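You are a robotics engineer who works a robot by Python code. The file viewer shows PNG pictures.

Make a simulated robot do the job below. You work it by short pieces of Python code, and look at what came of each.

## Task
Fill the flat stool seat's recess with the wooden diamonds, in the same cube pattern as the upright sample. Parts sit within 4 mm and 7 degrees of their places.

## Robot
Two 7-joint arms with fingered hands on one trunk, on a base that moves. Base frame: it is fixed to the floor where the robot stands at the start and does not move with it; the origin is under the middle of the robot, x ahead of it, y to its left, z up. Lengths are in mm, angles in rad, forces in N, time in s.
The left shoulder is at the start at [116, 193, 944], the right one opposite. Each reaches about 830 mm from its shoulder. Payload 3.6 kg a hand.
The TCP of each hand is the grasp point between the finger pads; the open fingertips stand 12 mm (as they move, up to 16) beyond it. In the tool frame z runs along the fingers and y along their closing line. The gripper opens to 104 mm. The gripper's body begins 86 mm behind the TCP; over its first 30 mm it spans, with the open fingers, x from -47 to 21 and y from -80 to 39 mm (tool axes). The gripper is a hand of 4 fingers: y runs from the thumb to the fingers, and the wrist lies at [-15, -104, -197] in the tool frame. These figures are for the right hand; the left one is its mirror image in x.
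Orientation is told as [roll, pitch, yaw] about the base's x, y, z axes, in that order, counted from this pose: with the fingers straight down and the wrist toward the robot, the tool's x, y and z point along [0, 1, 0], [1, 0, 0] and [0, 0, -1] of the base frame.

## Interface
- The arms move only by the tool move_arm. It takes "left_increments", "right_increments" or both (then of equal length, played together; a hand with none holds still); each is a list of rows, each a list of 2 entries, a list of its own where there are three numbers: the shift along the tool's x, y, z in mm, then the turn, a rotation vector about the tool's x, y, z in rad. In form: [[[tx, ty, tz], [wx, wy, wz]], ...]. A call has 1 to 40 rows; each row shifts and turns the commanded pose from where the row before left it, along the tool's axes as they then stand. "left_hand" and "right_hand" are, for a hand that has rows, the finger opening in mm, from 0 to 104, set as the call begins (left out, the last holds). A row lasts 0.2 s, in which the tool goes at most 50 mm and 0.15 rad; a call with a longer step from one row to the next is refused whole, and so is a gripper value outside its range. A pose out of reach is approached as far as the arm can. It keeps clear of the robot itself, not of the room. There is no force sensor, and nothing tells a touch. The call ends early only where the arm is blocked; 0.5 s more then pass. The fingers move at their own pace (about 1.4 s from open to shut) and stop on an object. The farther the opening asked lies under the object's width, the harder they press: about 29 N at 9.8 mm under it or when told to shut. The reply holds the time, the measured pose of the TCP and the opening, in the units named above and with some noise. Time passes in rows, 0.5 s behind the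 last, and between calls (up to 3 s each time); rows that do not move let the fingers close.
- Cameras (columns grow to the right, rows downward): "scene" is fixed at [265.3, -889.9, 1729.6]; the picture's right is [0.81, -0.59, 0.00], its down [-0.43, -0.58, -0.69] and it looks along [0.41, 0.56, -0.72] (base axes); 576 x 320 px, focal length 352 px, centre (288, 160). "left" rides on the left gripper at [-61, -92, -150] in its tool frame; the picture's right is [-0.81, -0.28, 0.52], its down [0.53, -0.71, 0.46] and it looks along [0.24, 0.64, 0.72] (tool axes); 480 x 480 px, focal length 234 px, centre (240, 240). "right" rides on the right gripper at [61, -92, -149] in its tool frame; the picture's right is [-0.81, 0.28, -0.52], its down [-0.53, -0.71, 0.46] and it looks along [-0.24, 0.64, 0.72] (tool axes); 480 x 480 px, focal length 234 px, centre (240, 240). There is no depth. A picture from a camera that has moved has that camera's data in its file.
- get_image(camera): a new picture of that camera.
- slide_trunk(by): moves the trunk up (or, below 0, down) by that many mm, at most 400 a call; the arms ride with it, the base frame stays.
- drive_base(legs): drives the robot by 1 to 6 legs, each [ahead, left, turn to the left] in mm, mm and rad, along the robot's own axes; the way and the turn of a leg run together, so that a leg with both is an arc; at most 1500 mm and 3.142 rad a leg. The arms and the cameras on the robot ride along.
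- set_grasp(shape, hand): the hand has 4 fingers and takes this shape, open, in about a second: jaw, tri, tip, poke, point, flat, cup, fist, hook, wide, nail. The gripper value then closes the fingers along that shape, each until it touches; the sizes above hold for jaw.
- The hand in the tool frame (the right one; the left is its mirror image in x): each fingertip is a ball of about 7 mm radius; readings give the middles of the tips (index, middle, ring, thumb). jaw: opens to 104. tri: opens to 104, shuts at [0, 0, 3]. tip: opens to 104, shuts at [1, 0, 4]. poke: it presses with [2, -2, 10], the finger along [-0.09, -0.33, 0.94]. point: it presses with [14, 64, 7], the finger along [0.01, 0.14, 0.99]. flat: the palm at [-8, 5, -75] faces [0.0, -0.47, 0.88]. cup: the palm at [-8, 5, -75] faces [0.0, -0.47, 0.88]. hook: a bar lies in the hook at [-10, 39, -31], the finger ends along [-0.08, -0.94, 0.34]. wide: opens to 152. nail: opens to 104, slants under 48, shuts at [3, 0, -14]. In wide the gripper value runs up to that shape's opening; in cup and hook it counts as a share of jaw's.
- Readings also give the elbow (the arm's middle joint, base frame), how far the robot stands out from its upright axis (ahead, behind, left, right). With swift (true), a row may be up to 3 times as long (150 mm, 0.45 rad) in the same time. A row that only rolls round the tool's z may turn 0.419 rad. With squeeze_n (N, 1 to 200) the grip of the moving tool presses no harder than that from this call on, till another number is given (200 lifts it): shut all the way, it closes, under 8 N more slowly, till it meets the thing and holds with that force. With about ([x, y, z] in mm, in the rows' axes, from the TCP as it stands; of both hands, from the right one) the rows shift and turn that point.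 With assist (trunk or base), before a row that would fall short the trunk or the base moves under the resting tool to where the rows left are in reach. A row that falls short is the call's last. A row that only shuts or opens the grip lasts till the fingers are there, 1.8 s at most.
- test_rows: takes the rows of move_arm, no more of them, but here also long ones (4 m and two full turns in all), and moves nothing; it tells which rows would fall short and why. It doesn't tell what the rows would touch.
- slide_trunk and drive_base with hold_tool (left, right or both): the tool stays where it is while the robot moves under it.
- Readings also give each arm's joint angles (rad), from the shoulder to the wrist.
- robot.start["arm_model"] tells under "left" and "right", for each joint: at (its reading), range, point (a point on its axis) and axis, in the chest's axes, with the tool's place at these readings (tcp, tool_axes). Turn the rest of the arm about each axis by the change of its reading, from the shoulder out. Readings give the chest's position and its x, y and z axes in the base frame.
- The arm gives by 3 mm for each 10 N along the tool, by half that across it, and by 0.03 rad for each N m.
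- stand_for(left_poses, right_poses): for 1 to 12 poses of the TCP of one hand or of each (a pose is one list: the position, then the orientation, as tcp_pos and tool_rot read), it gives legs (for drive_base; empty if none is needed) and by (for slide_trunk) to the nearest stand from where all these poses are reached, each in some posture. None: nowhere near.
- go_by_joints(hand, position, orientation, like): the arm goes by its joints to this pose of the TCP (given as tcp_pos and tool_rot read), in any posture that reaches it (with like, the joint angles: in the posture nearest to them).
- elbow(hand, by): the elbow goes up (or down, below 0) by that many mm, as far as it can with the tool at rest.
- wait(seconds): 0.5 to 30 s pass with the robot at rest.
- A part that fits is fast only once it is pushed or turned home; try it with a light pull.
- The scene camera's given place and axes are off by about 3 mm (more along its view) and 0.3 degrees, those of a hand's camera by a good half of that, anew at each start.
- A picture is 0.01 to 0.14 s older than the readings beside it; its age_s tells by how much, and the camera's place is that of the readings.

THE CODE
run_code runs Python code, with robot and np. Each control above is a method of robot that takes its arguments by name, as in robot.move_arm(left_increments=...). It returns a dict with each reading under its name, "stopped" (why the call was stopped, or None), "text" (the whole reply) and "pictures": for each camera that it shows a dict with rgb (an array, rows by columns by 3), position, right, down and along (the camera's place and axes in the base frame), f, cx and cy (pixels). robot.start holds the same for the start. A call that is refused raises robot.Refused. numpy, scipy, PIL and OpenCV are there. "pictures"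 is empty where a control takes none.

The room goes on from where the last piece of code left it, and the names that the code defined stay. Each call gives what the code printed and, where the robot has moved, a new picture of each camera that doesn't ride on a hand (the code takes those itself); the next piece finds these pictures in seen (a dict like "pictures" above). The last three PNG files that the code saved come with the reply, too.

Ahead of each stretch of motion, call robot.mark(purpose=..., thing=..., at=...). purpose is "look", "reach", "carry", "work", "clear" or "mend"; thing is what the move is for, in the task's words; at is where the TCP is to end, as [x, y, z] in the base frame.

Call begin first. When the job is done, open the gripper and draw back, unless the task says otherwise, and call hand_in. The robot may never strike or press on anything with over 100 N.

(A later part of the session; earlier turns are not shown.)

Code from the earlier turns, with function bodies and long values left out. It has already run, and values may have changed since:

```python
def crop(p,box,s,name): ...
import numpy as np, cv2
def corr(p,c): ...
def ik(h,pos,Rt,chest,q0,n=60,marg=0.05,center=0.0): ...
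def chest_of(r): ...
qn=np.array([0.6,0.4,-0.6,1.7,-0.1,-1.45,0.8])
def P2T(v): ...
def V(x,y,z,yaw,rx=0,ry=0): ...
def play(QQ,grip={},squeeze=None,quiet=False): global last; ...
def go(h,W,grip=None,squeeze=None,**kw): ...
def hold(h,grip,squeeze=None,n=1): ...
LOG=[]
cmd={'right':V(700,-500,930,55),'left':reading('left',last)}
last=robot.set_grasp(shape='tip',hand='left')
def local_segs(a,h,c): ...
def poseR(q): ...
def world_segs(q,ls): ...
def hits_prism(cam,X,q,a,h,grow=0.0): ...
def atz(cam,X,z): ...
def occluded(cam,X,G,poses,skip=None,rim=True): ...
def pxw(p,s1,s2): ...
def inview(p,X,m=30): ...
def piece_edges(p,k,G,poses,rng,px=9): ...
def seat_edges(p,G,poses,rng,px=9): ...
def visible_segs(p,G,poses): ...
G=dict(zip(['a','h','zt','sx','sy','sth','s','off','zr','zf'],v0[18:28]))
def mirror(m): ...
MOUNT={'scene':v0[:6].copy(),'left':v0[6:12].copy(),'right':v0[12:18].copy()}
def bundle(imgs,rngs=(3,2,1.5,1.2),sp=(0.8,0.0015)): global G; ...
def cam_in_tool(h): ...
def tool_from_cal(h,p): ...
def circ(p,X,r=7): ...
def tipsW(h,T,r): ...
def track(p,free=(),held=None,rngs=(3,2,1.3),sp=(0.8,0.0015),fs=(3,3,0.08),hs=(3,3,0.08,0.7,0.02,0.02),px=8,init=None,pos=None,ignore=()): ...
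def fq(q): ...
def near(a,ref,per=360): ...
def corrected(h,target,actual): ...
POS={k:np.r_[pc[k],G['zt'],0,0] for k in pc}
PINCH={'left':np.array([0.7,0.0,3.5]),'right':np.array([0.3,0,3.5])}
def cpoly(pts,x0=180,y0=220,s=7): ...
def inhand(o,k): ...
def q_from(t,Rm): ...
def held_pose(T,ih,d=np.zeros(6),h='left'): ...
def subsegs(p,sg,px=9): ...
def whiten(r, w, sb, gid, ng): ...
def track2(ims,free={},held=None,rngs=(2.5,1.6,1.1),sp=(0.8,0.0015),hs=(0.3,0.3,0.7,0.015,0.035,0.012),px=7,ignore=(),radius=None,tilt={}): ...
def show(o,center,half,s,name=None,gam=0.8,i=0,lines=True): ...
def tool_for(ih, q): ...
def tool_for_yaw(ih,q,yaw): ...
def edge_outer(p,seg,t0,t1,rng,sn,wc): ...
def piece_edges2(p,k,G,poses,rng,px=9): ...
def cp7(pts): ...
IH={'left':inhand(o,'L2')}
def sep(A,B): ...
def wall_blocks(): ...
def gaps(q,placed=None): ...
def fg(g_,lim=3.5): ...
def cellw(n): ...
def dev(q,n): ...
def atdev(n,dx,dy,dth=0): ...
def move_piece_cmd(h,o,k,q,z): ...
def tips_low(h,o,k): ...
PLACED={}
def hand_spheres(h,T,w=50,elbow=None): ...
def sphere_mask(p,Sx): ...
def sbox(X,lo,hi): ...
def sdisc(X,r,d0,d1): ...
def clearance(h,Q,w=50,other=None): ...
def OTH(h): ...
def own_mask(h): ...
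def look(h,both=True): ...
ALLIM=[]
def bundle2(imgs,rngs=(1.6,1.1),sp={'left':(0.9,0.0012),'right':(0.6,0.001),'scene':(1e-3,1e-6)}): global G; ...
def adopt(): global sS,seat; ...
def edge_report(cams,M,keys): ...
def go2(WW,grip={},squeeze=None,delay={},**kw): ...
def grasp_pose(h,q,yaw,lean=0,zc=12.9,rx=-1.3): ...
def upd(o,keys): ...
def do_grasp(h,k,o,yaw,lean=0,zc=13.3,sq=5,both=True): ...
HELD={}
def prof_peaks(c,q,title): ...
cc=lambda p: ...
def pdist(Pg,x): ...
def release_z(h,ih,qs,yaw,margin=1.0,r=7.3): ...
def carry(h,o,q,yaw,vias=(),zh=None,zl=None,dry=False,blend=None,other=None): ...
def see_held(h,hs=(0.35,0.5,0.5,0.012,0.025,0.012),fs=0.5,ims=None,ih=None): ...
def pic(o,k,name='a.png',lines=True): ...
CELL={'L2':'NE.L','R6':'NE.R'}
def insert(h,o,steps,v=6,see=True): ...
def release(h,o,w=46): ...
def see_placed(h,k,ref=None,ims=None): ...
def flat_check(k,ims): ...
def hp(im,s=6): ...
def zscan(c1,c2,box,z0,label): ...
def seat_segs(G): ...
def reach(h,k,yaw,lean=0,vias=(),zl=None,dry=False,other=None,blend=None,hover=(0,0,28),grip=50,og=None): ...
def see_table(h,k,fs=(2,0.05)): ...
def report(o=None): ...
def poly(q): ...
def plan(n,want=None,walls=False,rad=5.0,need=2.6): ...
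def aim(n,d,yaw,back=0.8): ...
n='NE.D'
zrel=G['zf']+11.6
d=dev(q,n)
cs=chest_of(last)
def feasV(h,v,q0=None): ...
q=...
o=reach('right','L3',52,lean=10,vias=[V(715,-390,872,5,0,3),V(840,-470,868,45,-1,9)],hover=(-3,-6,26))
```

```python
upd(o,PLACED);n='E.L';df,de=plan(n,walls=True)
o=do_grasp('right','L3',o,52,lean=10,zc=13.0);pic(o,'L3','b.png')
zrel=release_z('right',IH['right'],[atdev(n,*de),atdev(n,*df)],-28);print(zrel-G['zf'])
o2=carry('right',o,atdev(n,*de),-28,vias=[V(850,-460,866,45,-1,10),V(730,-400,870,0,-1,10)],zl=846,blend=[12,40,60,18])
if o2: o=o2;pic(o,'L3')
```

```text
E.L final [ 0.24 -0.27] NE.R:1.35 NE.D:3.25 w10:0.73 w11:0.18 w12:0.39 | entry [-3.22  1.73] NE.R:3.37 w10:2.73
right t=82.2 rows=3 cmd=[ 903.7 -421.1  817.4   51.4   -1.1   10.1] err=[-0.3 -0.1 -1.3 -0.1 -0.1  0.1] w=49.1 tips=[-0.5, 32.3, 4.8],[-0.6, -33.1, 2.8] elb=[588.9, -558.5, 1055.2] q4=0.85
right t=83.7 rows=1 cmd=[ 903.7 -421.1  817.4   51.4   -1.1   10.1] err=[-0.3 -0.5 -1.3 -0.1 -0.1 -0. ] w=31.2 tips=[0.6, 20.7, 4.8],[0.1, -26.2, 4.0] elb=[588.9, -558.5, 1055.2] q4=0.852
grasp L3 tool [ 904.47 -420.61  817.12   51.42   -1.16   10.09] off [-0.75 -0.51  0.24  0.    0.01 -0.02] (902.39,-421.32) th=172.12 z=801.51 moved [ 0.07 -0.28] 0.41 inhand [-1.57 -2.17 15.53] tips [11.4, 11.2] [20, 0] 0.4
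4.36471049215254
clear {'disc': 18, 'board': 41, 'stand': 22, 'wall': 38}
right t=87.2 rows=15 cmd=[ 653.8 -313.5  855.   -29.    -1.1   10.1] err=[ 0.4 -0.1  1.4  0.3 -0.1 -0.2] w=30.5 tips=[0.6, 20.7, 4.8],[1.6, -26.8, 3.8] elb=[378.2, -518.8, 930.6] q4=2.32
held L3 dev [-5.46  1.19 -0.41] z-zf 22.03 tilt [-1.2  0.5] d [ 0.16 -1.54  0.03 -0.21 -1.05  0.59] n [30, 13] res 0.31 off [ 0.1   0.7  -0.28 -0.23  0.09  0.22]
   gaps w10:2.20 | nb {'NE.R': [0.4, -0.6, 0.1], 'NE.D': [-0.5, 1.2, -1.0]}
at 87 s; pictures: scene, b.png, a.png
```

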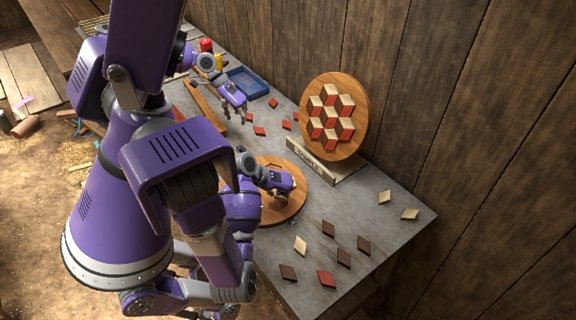

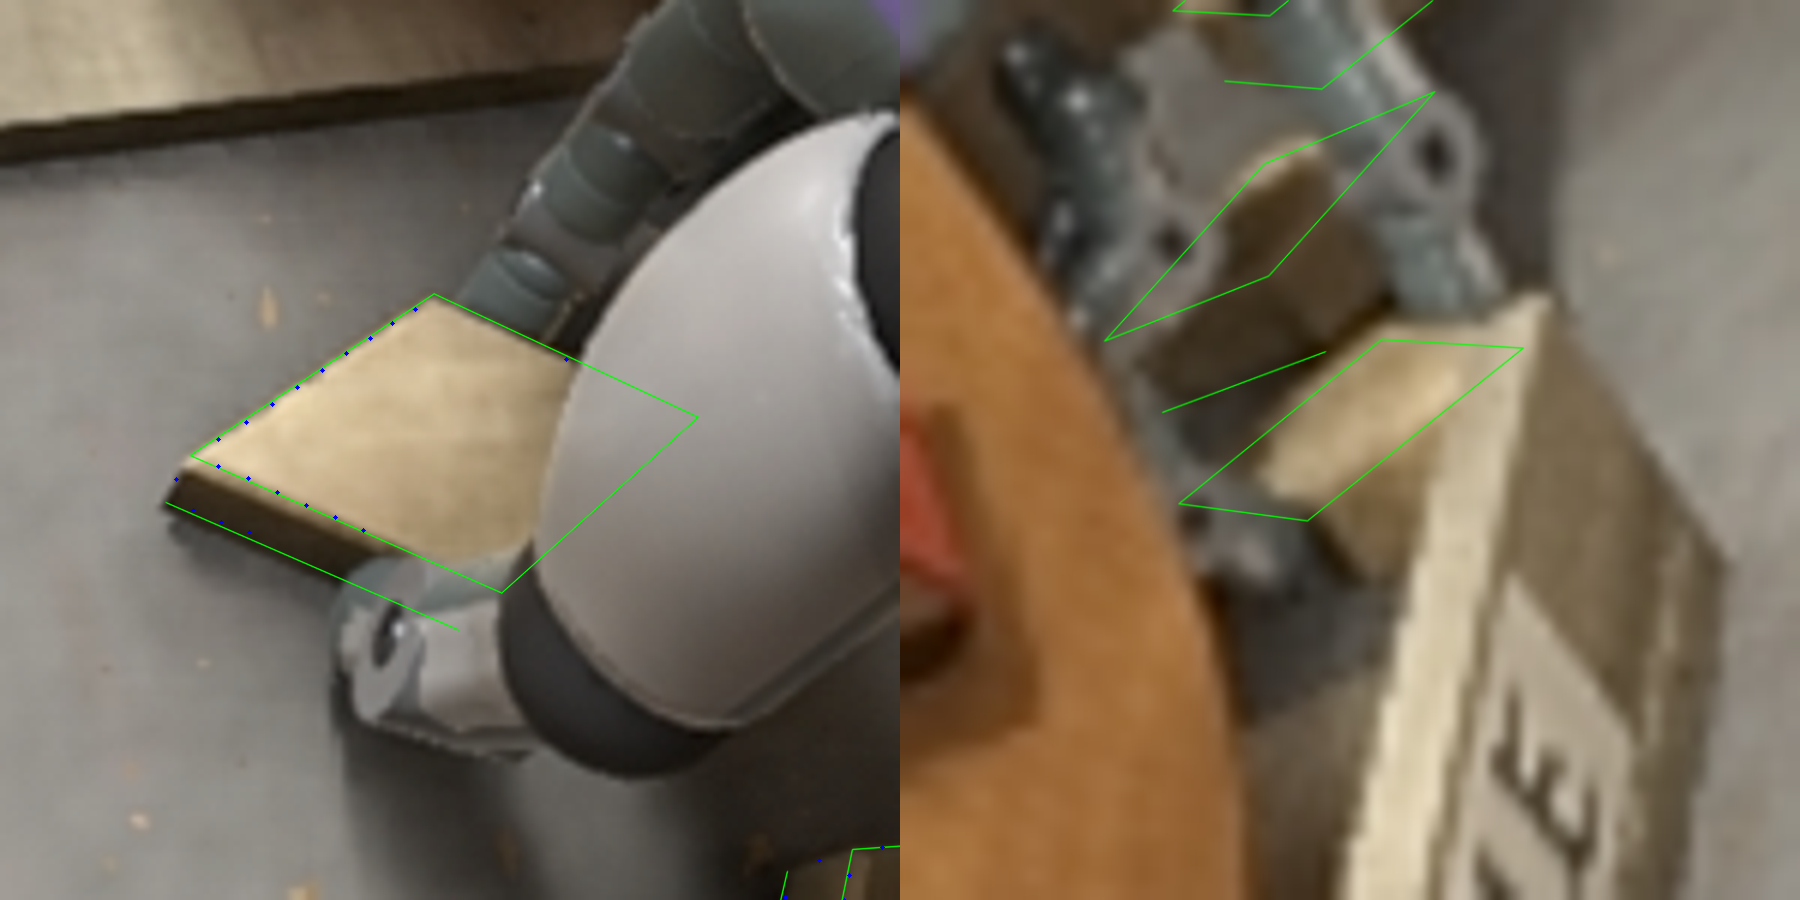

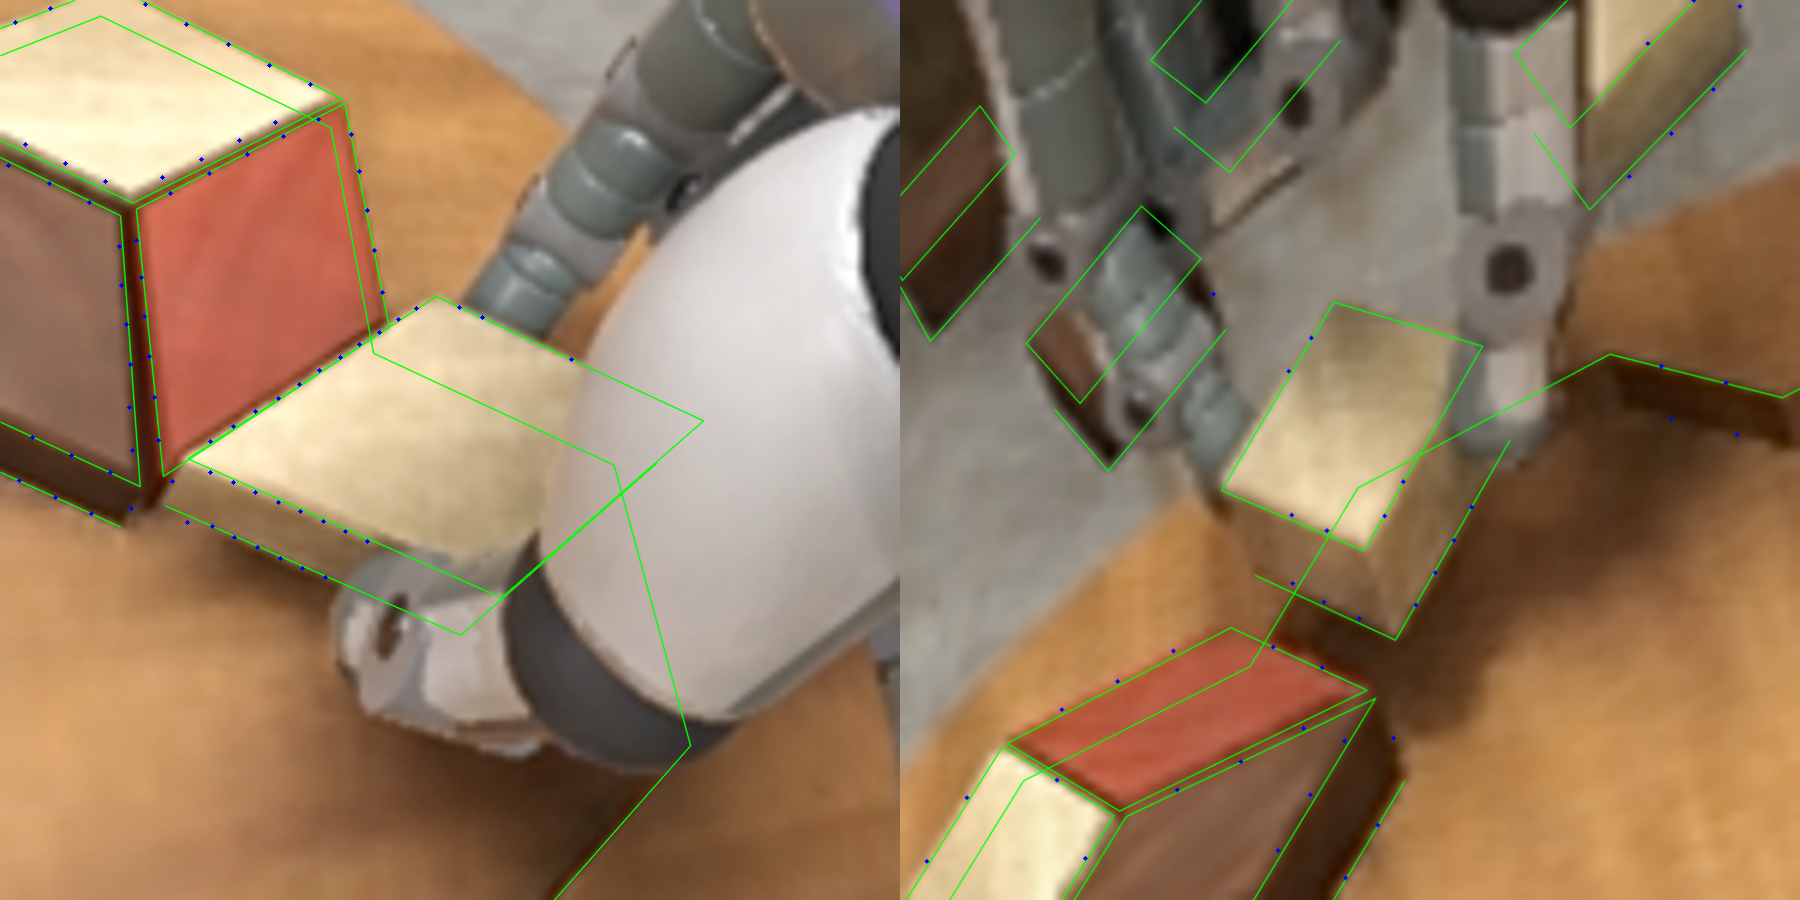

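```python
src=r'''
def fit_grasp(h,k,ims,tips):
    c=corr(ims[0],MOUNT[h]+ims[0].get('dc',np.zeros(6)));T=tool_from_cal(h,c);q0=POS[k].copy();best=None
    for dy in (-0.9,0.1,-1.9):
        y=(T[1].T@(q0[[0,1,3]]+[0,0,13]-T[0]))[1];POS[k]=q0.copy();POS[k][:2]+=T[1][:2,1]*((tips[0][1]+tips[3][1])/2+dy-y)
        o=track2(ims,free={k:(2,0.03)},px=5,rngs=(2.5,1.8,1.2));i=o['names'].index(k);m=(o['Mall'][:,1]//20==i)
        s=(o['Mall'][m,4]*np.exp(-(o['r'][m]/0.4)**2)).sum()
        if best is None or s>best[0]: best=(s,o)
    POS[k]=q0;best[1]['ims']=ims;return best[1]
def do_grasp(h,k,o,yaw,lean=0,zc=13.2,sq=5,both=True):
    upd(o,[k]);gp=grasp_pose(h,POS[k],yaw,lean,zc);tg=corrected(h,gp,o['tool'])
    go(h,[tg+V(0,0,16,0),tg],v=20,v1=3,acc=8,blend=6)
    hold(h,0,squeeze=sq)
    if last[h+'_width']<25: raise RuntimeError('nothing gripped')
    o=fit_grasp(h,k,look(h,both),last[h+'_fingertips']);IH[h]=inhand(o,k);HELD[h]=k
    print('grasp',k,'off',(cmd[h]-o['tool']).round(2),fq(o['ps'][k]),'moved',(o['ps'][k][:2]-POS[k][:2]).round(2),round(np.degrees(o['ps'][k][2]-POS[k][2]),2),'inhand',IH[h][0].round(2),'tips',[round(float(X[2]-G['zt']),1) for X in tipsW(h,o['T'],last)],o['n'][k],round(o['res'][k],2))
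    upd(o,[k]);return o
'''
open('act5.py','w').write(src);exec(src)
gi=ALLIM[-4:-2];POS['L3']=gi[0]['POS']['L3'].copy()
og=fit_grasp('right','L3',gi,LOG[-2][4]);IH['right']=inhand(og,'L3');print(IH['right'][0],og['res']['L3'],fq(og['ps']['L3']));POS.pop('L3');pic(og,'L3','b.png')
o=see_held('right',ims=o['ims'])
PINCH['right']=np.array([0.5,-2.3,3.9])
zrel=release_z('right',IH['right'],[atdev(n,*de),atdev(n,*df)],-28);print(zrel-G['zf'])
```

```text
[-1.17065886 -3.52811267 15.07257968] 0.17285859411550372 (901.37,-422.31) th=172.34 z=801.51
held L3 dev [-5.69  1.67 -0.44] z-zf 22.6 tilt [-1.2  0.3] d [ 0.11 -0.62 -0.07 -0.38 -0.94  0.75] n [31, 13] res 0.15 off [ 0.12  0.7  -0.26 -0.23  0.09  0.22]
   gaps w10:2.68 | nb {'NE.R': [0.2, -0.7, 0.1], 'NE.D': [-0.5, 1.2, -0.9]}
4.872982196264729
at 87 s; pictures: b.png
```

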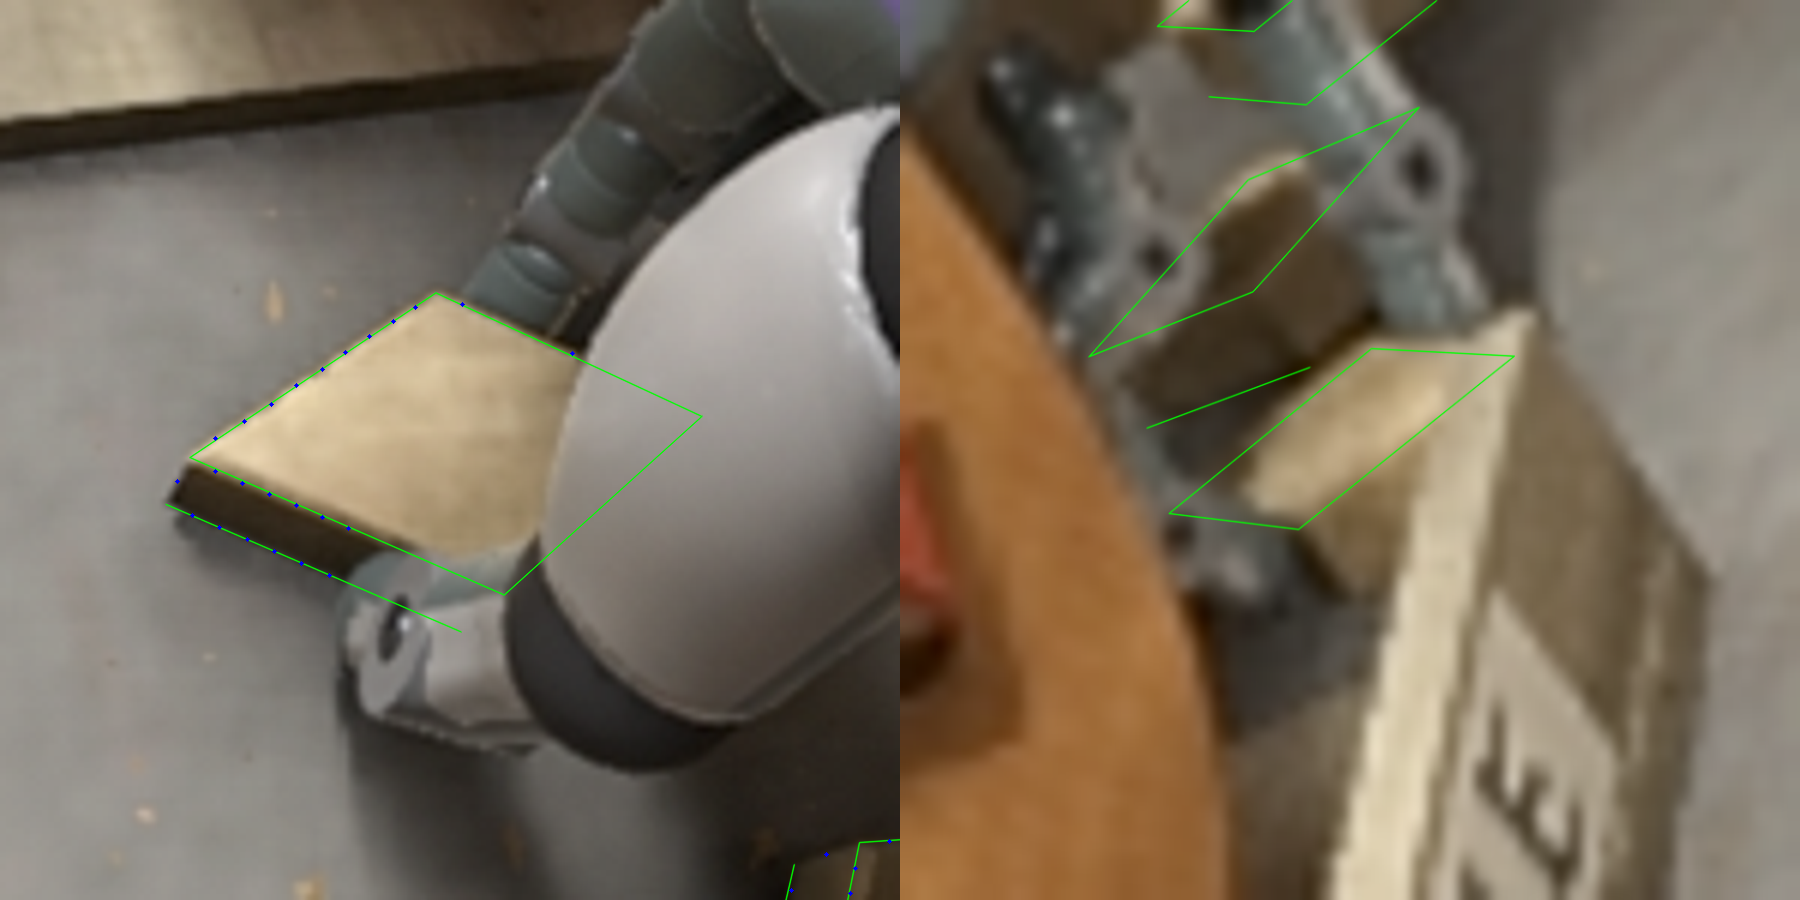

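```python
src=r'''
def place(h,o,df,de,zrel,over=0.8,tol=0.9,back=0.0,fix=True,w=46):
    k=HELD[h];n=CELL[k];df=np.array(df,float);de=np.array(de,float);d0=dev(o['ps'][k],n)[:2]
    u=(df-de)/max(np.linalg.norm(df-de),1e-6);ft=aim(n,df,cmd[h][3],back)
    o=insert(h,o,[(atdev(n,*de),zrel+0.5),(atdev(n,*(ft+u*over)),zrel)])
    d=dev(o['ps'][k],n);e=ft-d[:2]
    if np.linalg.norm(e)>tol or abs(d[2])>1.6:
        if not fix: return o
        o=insert(h,o,[(atdev(n,*(ft+0.3*e/np.linalg.norm(e))),zrel)]);d=dev(o['ps'][k],n);e=ft-d[:2]
        if np.linalg.norm(e)>1.3 or abs(d[2])>2: print('NOT RELEASED');return o
    if o['ps'][k][3]>zrel+1.8: print('TOO HIGH, NOT RELEASED');return o
    return release(h,o,w)
'''
open('act6.py','w').write(src);exec(src)
df=np.array([0.5,-0.1])
o=place('right',o,df,(-3.6,1.7),G['zf']+5.0,back=0.4);pic(o,'L3')
```

```text
right t=88.6 rows=6 cmd=[ 660.4 -315.2  837.4  -28.5   -1.1   10.1] err=[-0.2  1.5 -0.4 -0.  -0.  -0.2] w=30.4 tips=[0.6, 20.7, 4.8],[1.6, -26.8, 3.8] elb=[374.3, -520.4, 931.1] q4=2.26
held L3 dev [-0.76  2.03  0.04] z-zf 5.06 tilt [0.  0.4] d [ 0.24 -0.41 -0.22  0.47  0.05  0.44] n [30, 8] res 0.43 off [ 2.06 -1.26 -0.14  0.19  0.21  0.2 ]
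   gaps NE.R:0.28 NE.D:1.05 w10:3.03 w11:2.18 w12:2.21 | nb {'NE.L': [1.1, -0.8, -0.1], 'NE.R': [0.0, -0.5, 0.2], 'NE.D': [-0.6, 1.0, -1.0]}
right t=89.0 rows=1 cmd=[ 661.5 -317.4  837.3  -28.6   -1.1   10.1] err=[-0.4  1.6 -0.4  0.  -0.  -0. ] w=30.0 tips=[-0.1, 19.1, 4.1],[0.9, -28.0, 2.5] elb=[372.4, -521.6, 935.2] q4=2.262
held L3 dev [ 0.79 -0.9   0.  ] z-zf 3.93 tilt [0.  0.4] d [-0.09 -1.22  0.32  0.34 -0.07  0.59] n [29, 7] res 0.43 off [ 0.71 -0.35  0.34  0.03  0.08  0.08]
   gaps NE.R:0.23 w10:0.70 w11:-0.60 w12:0.24 | nb {'NE.L': [0.7, -0.3, -0.3], 'NE.R': [-0.0, -0.6, 0.3], 'NE.D': [-0.6, 1.0, -1.0]}
right t=90.5 rows=1 cmd=[ 661.5 -317.4  837.3  -28.6   -1.1   10.1] err=[ 0.6 -0.  -0.3  0.  -0.  -0. ] w=45.6 tips=[0.0, 29.9, 3.3],[-0.5, -30.6, 3.1] elb=[374.6, -524.2, 929.5] q4=2.26
placed L3 E.L dev [ 0.27 -0.57  0.48] shift [-0.51  0.33  0.47] n [22, 8] res 0.15 sd [0.27 0.46 0.  ]
   gaps NE.R:0.57 w10:0.68 w11:-0.25 w12:0.43 | nb {'NE.L': [0.8, -0.2, -0.1], 'NE.R': [-0.1, -0.6, 0.3], 'NE.D': [-0.6, 1.1, -1.0]}
at 91 s; pictures: scene, a.png
```

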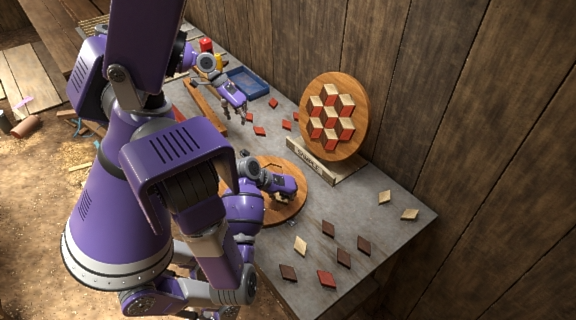

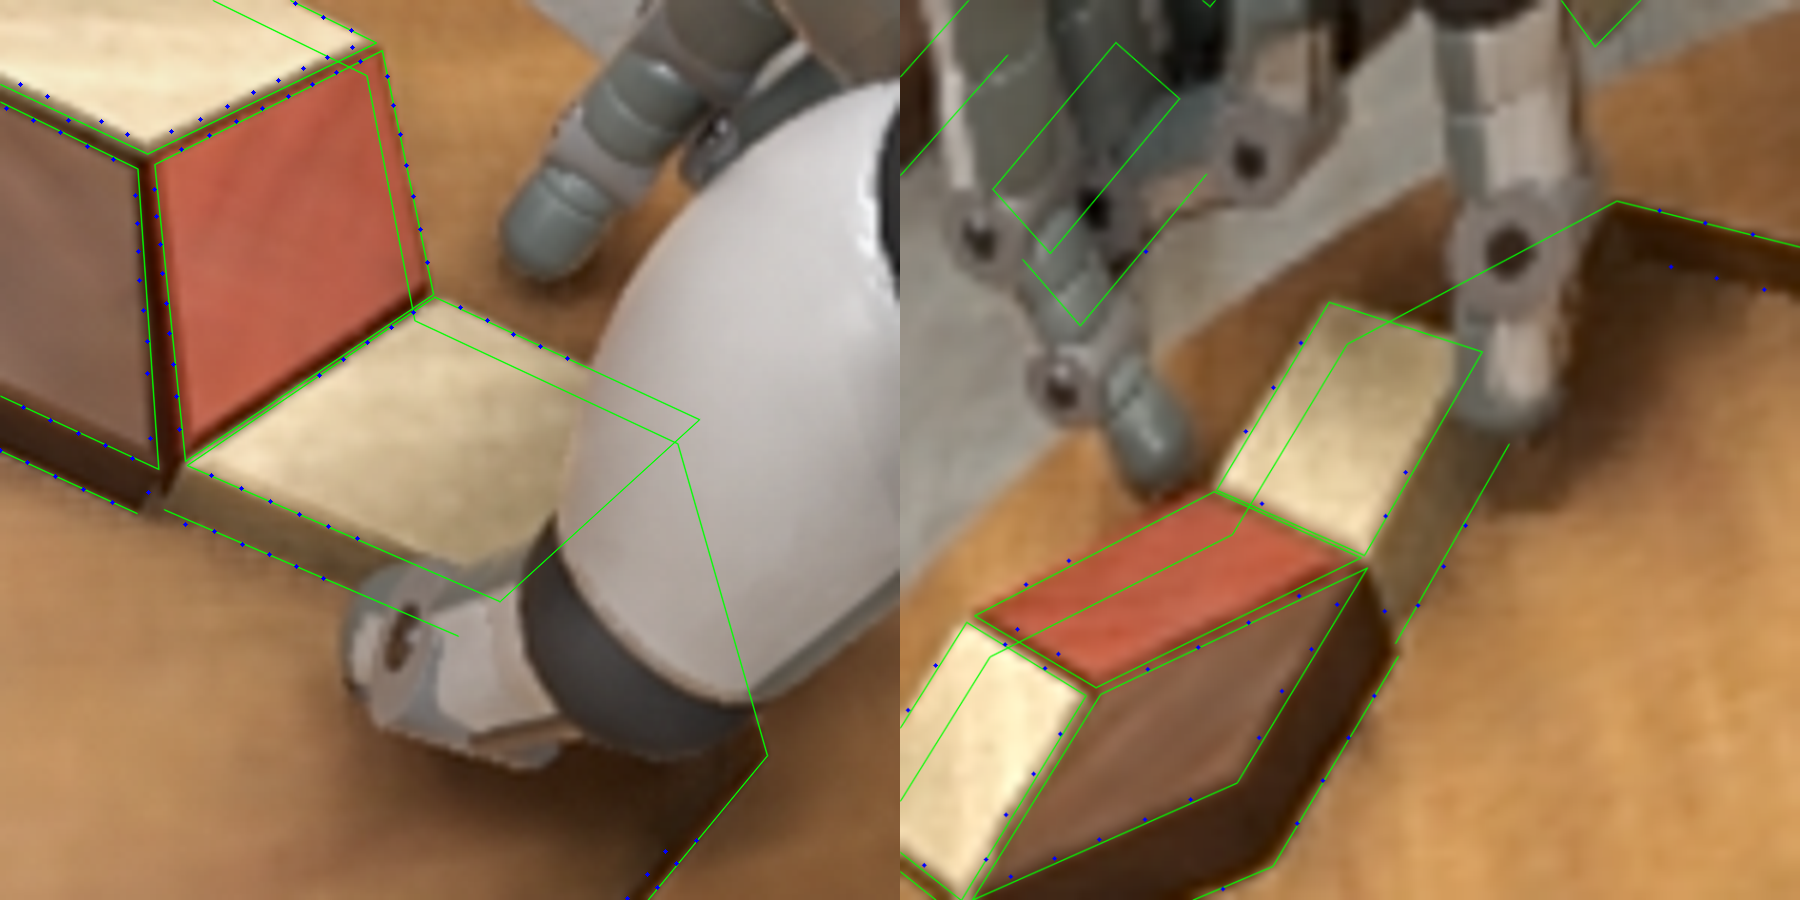

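```python
SETTLE=2
def settle(Q,n=None): return np.r_[Q,[Q[-1]]*(SETTLE if n is None else n)]
s=open('act3.py').read().replace("play({h:np.concatenate(Q)})","play({h:settle(np.concatenate(Q))})");open('act3.py','w').write(s);exec(s)
s=open('act2.py').read().replace("    play({h:Q} if other","    Q=settle(Q,1);play({h:Q} if other");open('act2.py','w').write(s);exec(s)
s=open('act4.py').read().replace("    play({h:Q} if other","    Q=settle(Q,1);play({h:Q} if other");open('act4.py','w').write(s);exec(s)
CELL['R7']=n='E.R'
o=reach('right','R7',42)
if o:
    report(o);upd(o,PLACED);pic(o,'R7');df,de=plan(n)
```

```text
clear {}
right t=93.5 rows=13 cmd=[ 603.5 -603.7  847.    38.2   -1.1    0.2] err=[-0.1  0.7 -0.5  0.1 -0.1 -0.1] w=49.0 tips=[-0.1, 32.7, 3.6],[-0.3, -32.4, 2.6] elb=[369.5, -755.9, 1278.7] q4=2.1
hover R7 (600.90,-603.48) th=98.50 z=801.51 n [25, 0] res 0.2 off [ 0.24 -0.82 -0.44 -0.17  0.21  0.07]
   NE.L  L2 [ 0.8 -0.3 -0.2] ([6, 5], 0.19)
   NE.R  R6 [-0.3 -0.5  0.3] ([10, 6], 0.48)
   NE.D  D1 [-0.3  1.1 -1. ] ([5, 18], 0.35)
   E.L   L3 [ 0.2 -0.7  0.3] ([17, 11], 0.4)
E.R final [ 0.72 -0.37] E.L:0.26 w8:1.46 w9:0.97 w10:0.16 w11:0.19 | entry [-1.7  -1.02] E.L:2.67 w8:0.82 w9:-1.45 w10:-0.49 w11:2.45
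at 94 s; pictures: scene, a.png
```

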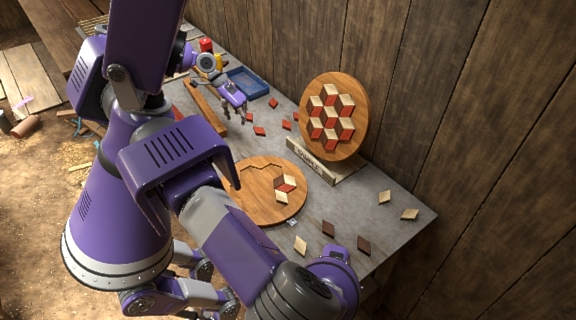

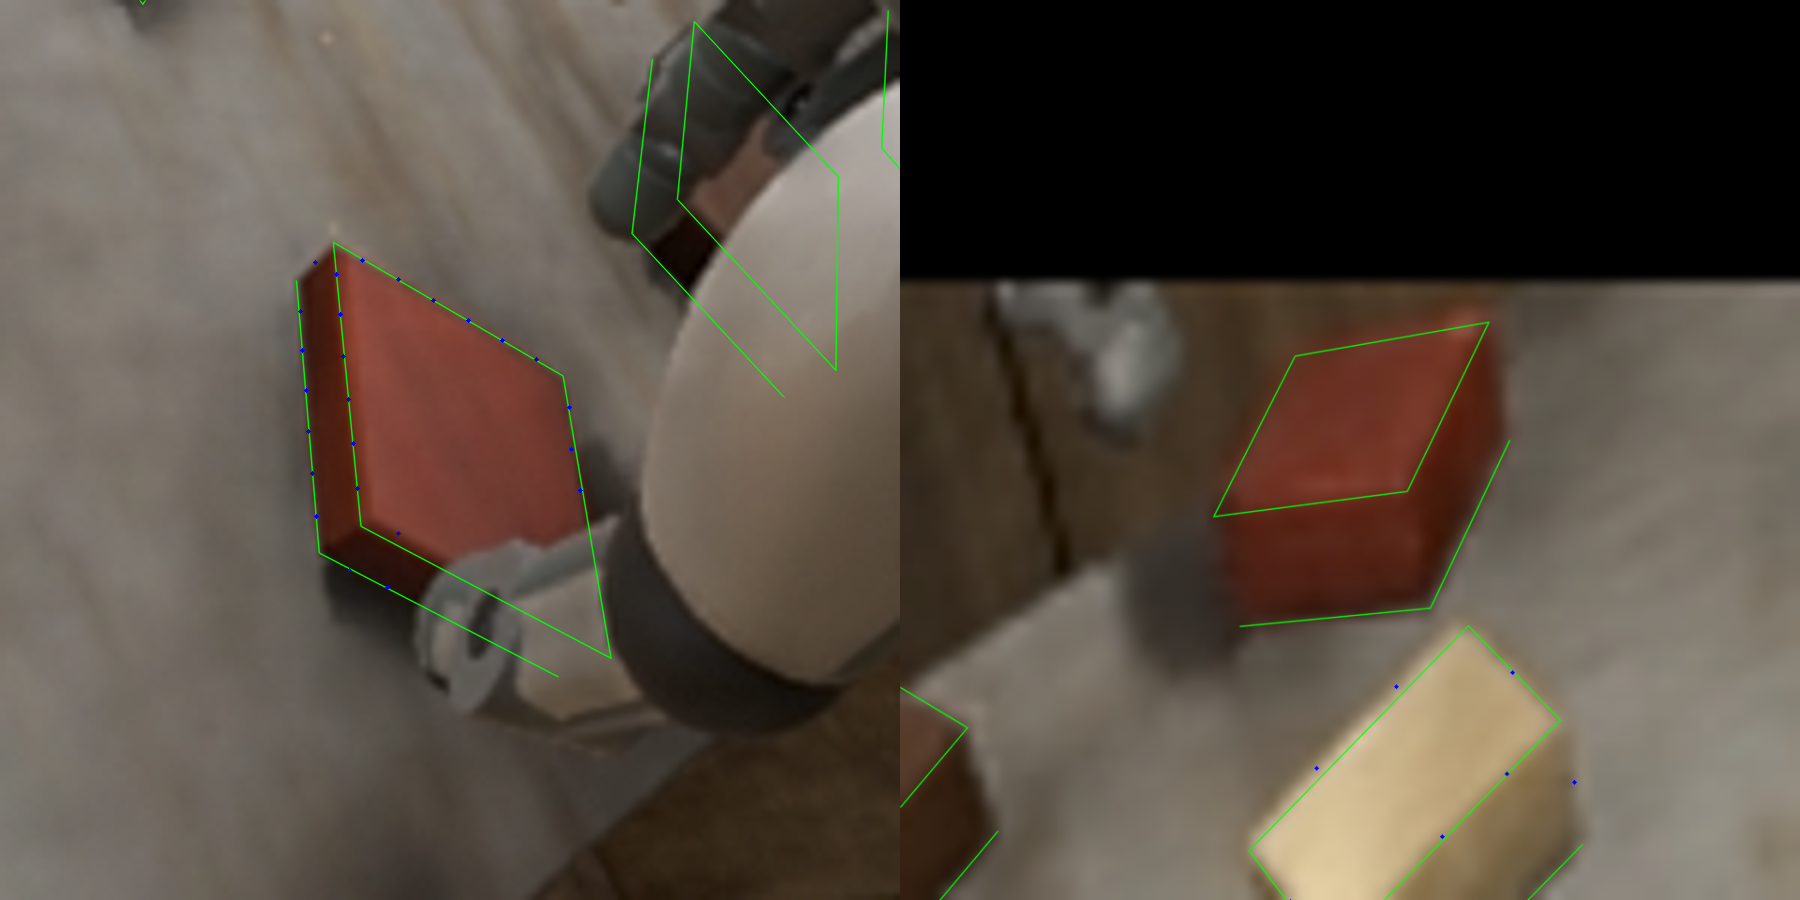

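```python
o=do_grasp('right','R7',o,40)
de=(-2.6,1.3);print(fg(gaps(atdev(n,*de))))
zrel=release_z('right',IH['right'],[atdev(n,*de),atdev(n,*df)],92);print(zrel-G['zf'])
o2=carry('right',o,atdev(n,*de),92)
if o2: o=o2;pic(o,'R7')
```

```text
right t=94.5 rows=3 cmd=[ 603.2 -603.3  818.2   38.3   -1.1    0.1] err=[-0.6  0.7 -0.1 -0.  -0.2  0. ] w=49.0 tips=[-0.1, 32.7, 3.6],[-0.3, -32.4, 2.6] elb=[375.8, -759.3, 1247.9] q4=2.03
right t=96.0 rows=1 cmd=[ 603.2 -603.3  818.2   38.3   -1.1    0.1] err=[-0.6  0.4  0.2 -0.1 -0.2 -0.1] w=31.8 tips=[-0.2, 23.2, 4.3],[0.0, -22.7, 2.6] elb=[375.8, -759.3, 1247.9] q4=2.03
grasp R7 off [ 0.05 -0.81  0.43  0.11  0.26  0.02] (602.35,-602.21) th=98.09 z=801.51 moved [1.46 1.27] -0.4 inhand [ 0.7  -0.81 16.27] tips [12.5, 13.2] [26, 0] 0.15
E.L:2.29 w8:-1.07 w9:-1.07 w10:1.83
2.7742475581926556
clear {}
right t=98.9 rows=13 cmd=[ 623.9 -331.   855.8   91.9   -1.1    0.1] err=[ 0.7 -0.6 -0.1  0.2 -0.1  0. ] w=30.3 tips=[-0.2, 23.2, 4.3],[0.0, -22.7, 2.6] elb=[620.8, -609.0, 1283.4] q4=2.145
held R7 dev [-2.66  0.61  0.93] z-zf 22.34 tilt [-0.6  0.4] d [-0.53 -0.55 -0.11  0.35  0.4  -0.67] n [32, 19] res 0.28 off [ 0.52 -0.79 -0.26 -0.14  0.05 -0.06]
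   gaps E.L:2.16 w8:-0.78 w9:-1.96 w10:1.01 | nb {'NE.R': [-0.5, -0.8, 0.5], 'E.L': [0.1, -0.8, 0.2]}
at 99 s; pictures: scene, a.png
```

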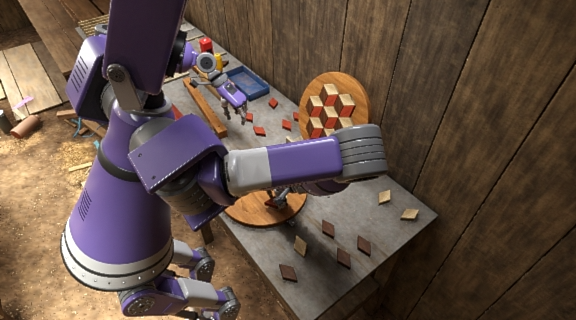

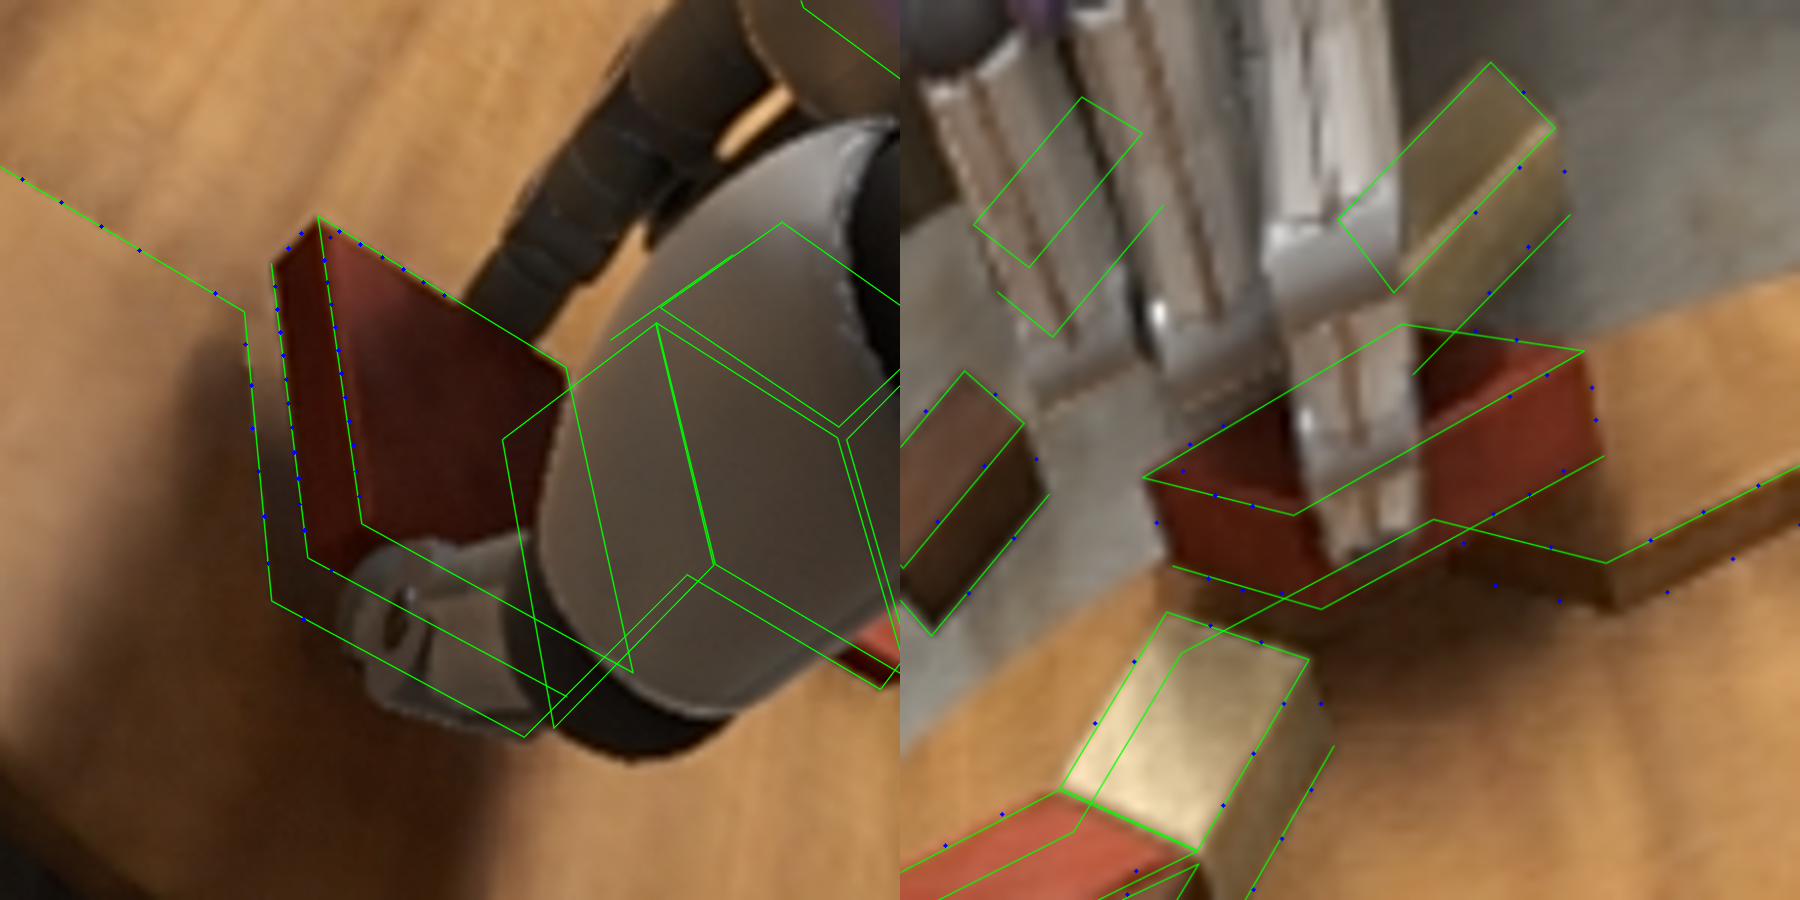

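```python
z=G['zf']
print(fg(gaps(atdev(n,0.2,0.9))))
o=insert('right',o,[(atdev(n,-2.2,1.2),z+10.3),(atdev(n,0.5,0.9),z+10),(atdev(n,0.5,0.7),z+4.2),(atdev(n,0.8,-0.7),z+4.0)])
d=dev(o['ps']['R7'],n)
if np.hypot(*(d[:2]-[0.6,-0.3]))<1.0 and abs(d[2])<1.5 and o['ps']['R7'][3]<z+5.5: o=release('right',o)
pic(o,'R7')
```

```text
E.L:-0.07 w8:1.15 w9:1.15 w10:1.43 w11:1.28
right t=100.9 rows=10 cmd=[ 627.4 -332.2  837.5   91.    -1.1    0.1] err=[ 0.1 -0.6  0.4  0.1 -0.1 -0. ] w=30.6 tips=[-0.2, 23.2, 4.3],[0.0, -22.7, 2.6] elb=[624.3, -610.3, 1266.7] q4=2.1
held R7 dev [ 0.09 -0.64 -0.57] z-zf 4.33 tilt [-1.2 -0.3] d [-0.11 -0.18  0.05  1.01 -0.36 -0.19] n [21, 14] res 0.37 off [ 0.99 -0.58 -0.76 -0.06  0.1  -0.04]
   gaps E.L:0.89 w8:1.20 w9:0.18 w10:-0.42 w11:1.03 | nb {'NE.R': [-1.2, -1.1, 0.6], 'E.L': [0.2, -0.7, 0.0]}
right t=102.4 rows=1 cmd=[ 627.4 -332.2  837.5   91.    -1.1    0.1] err=[ 0.2 -1.   0.2  0.1 -0.1 -0. ] w=46.4 tips=[0.1, 29.1, 3.9],[-0.7, -32.1, 2.1] elb=[624.3, -610.3, 1266.7] q4=2.1
placed R7 E.R dev [ 0.06  0.27 -0.41] shift [-0.02  0.92  0.16] n [17, 8] res 0.47 sd [0.31 0.27 0.  ]
   gaps E.L:0.71 w8:0.95 w9:0.65 w10:0.59 w11:1.09 | nb {'NE.R': [-1.0, -1.1, 0.5], 'E.L': [0.3, -0.6, -0.4]}
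at 102 s; pictures: scene, a.png
```

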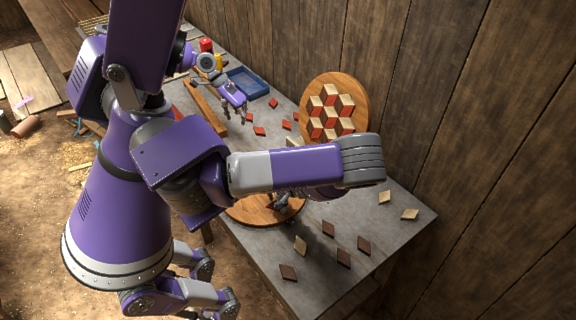

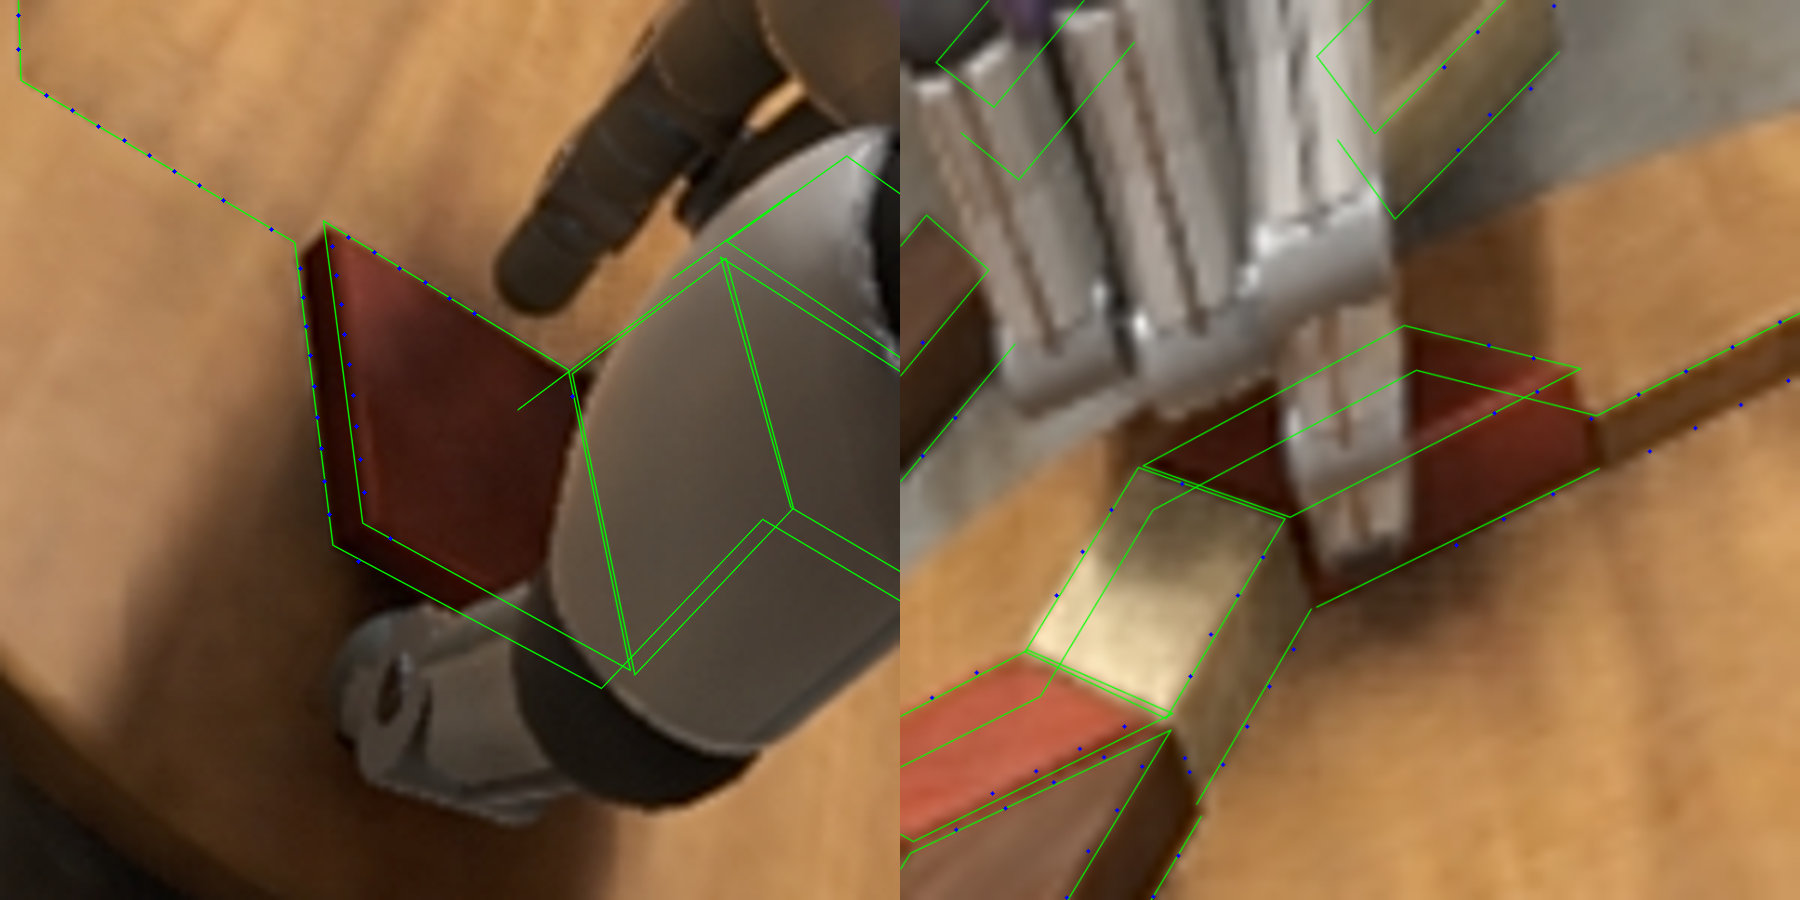

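```python
src=r'''
def upd(o,keys):
    for k in keys:
        if k in PLACED and 'Mall' in o:
            i=o['names'].index(k);e=o['Mall'][:,1]-20*i
            if ((e>=8)&(e<12)).sum()<3 and k!=list(PLACED)[-1]: continue
        POS[k]=o['ps'][k].copy()
def fetch(h,k,n,y0,y1,lean=0,rv=(),cv=(),walls=False,want=None,hover=(0,0,28),zl=None,cblend=None,other=None,og=None,de=None):
    global df,dE,zrel
    CELL[k]=n;o=reach(h,k,y0,lean,vias=rv,hover=hover,other=other,og=og)
    if o is None: return None
    upd(o,PLACED);pic(o,k,'c.png')
    if o['n'][k][0]<14 or o['res'][k]>0.45: print('POOR FIT');return o
    df,dE=plan(n,want,walls)
    if de is not None: dE=np.array(de,float)
    o=do_grasp(h,k,o,y0,lean);pic(o,k,'b.png')
    tz=[X[2]-G['zt'] for X in tipsW(h,o['T'],last)]
    if max(tz)>14.6: print('GRIP HIGH');return o
    o2=carry(h,o,atdev(n,*dE),y1,vias=cv,zl=zl,blend=cblend)
    if o2 is None: return o
    zrel=release_z(h,inhand(o2,k),[atdev(n,*dE),atdev(n,*df)],y1);print('zrel',round(zrel-G['zf'],2));pic(o2,k)
    return o2
'''
open('act7.py','w').write(src);exec(src)
POS['R6'][:3]=atdev('NE.R',0.5,-0.3,0)
o=fetch('right','D2','E.D',16,-28)
```

```text
clear {}
right t=105.5 rows=14 cmd=[ 758.5 -591.1  847.    15.7   -1.1    0.2] err=[ 0.7 -1.   1.  -0.  -0.1  0.1] w=48.7 tips=[-0.2, 31.7, 4.1],[-0.7, -32.1, 2.1] elb=[506.1, -720.7, 1274.5] q4=1.866
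hover D2 (755.76,-590.71) th=75.46 z=801.51 n [25, 0] res 0.1 off [ 0.16  0.3  -0.33 -0.05  0.22 -0.11]
E.D final [ 0.99 -0.57] NE.R:1.12 NE.D:3.23 E.L:0.42 E.R:-0.16 w8:1.62 w9:1.57 | entry [-2.19  2.61] NE.D:2.73 E.R:3.02 w8:3.14 w9:3.14
right t=106.4 rows=3 cmd=[ 758.2 -590.3  818.3   15.4   -1.1   -0.1] err=[ 1.1 -0.9  0.6 -0.1 -0.1  0.3] w=48.7 tips=[-0.2, 31.7, 4.1],[-0.7, -32.1, 2.1] elb=[511.4, -720.4, 1249.2] q4=1.808
right t=107.9 rows=1 cmd=[ 758.2 -590.3  818.3   15.4   -1.1   -0.1] err=[ 0.9 -0.9  0.7 -0.1 -0.2  0.3] w=31.9 tips=[0.1, 21.5, 3.7],[-0.4, -25.0, 3.0] elb=[511.4, -720.4, 1249.2] q4=1.81
grasp D2 off [-0.38  0.49 -0.63  0.18  0.16 -0.19] (756.32,-590.62) th=75.83 z=801.51 moved [0.56 0.08] 0.37 inhand [ 0.73 -2.5  17.4 ] tips [14.2, 13.9] [27, 0] 0.09
clear {}
right hand would fall short: row 9, 10, 11, 12, 13 (row 9: joint 1, 2 at its end (1 is at the shoulder); short by 23.0 mm and 0.052 rad; another posture of the arm reaches the last pose; with assist the robot looks for a place from which the rows are in reach)
right fingertips at the last pose, as now bent (base frame): [[643.0, -305.0, 852.0], [616.0, -299.0, 909.0], [605.0, -312.0, 916.0], [602.0, -282.0, 852.0]]
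at 108 s; pictures: scene, c.png, b.png
```

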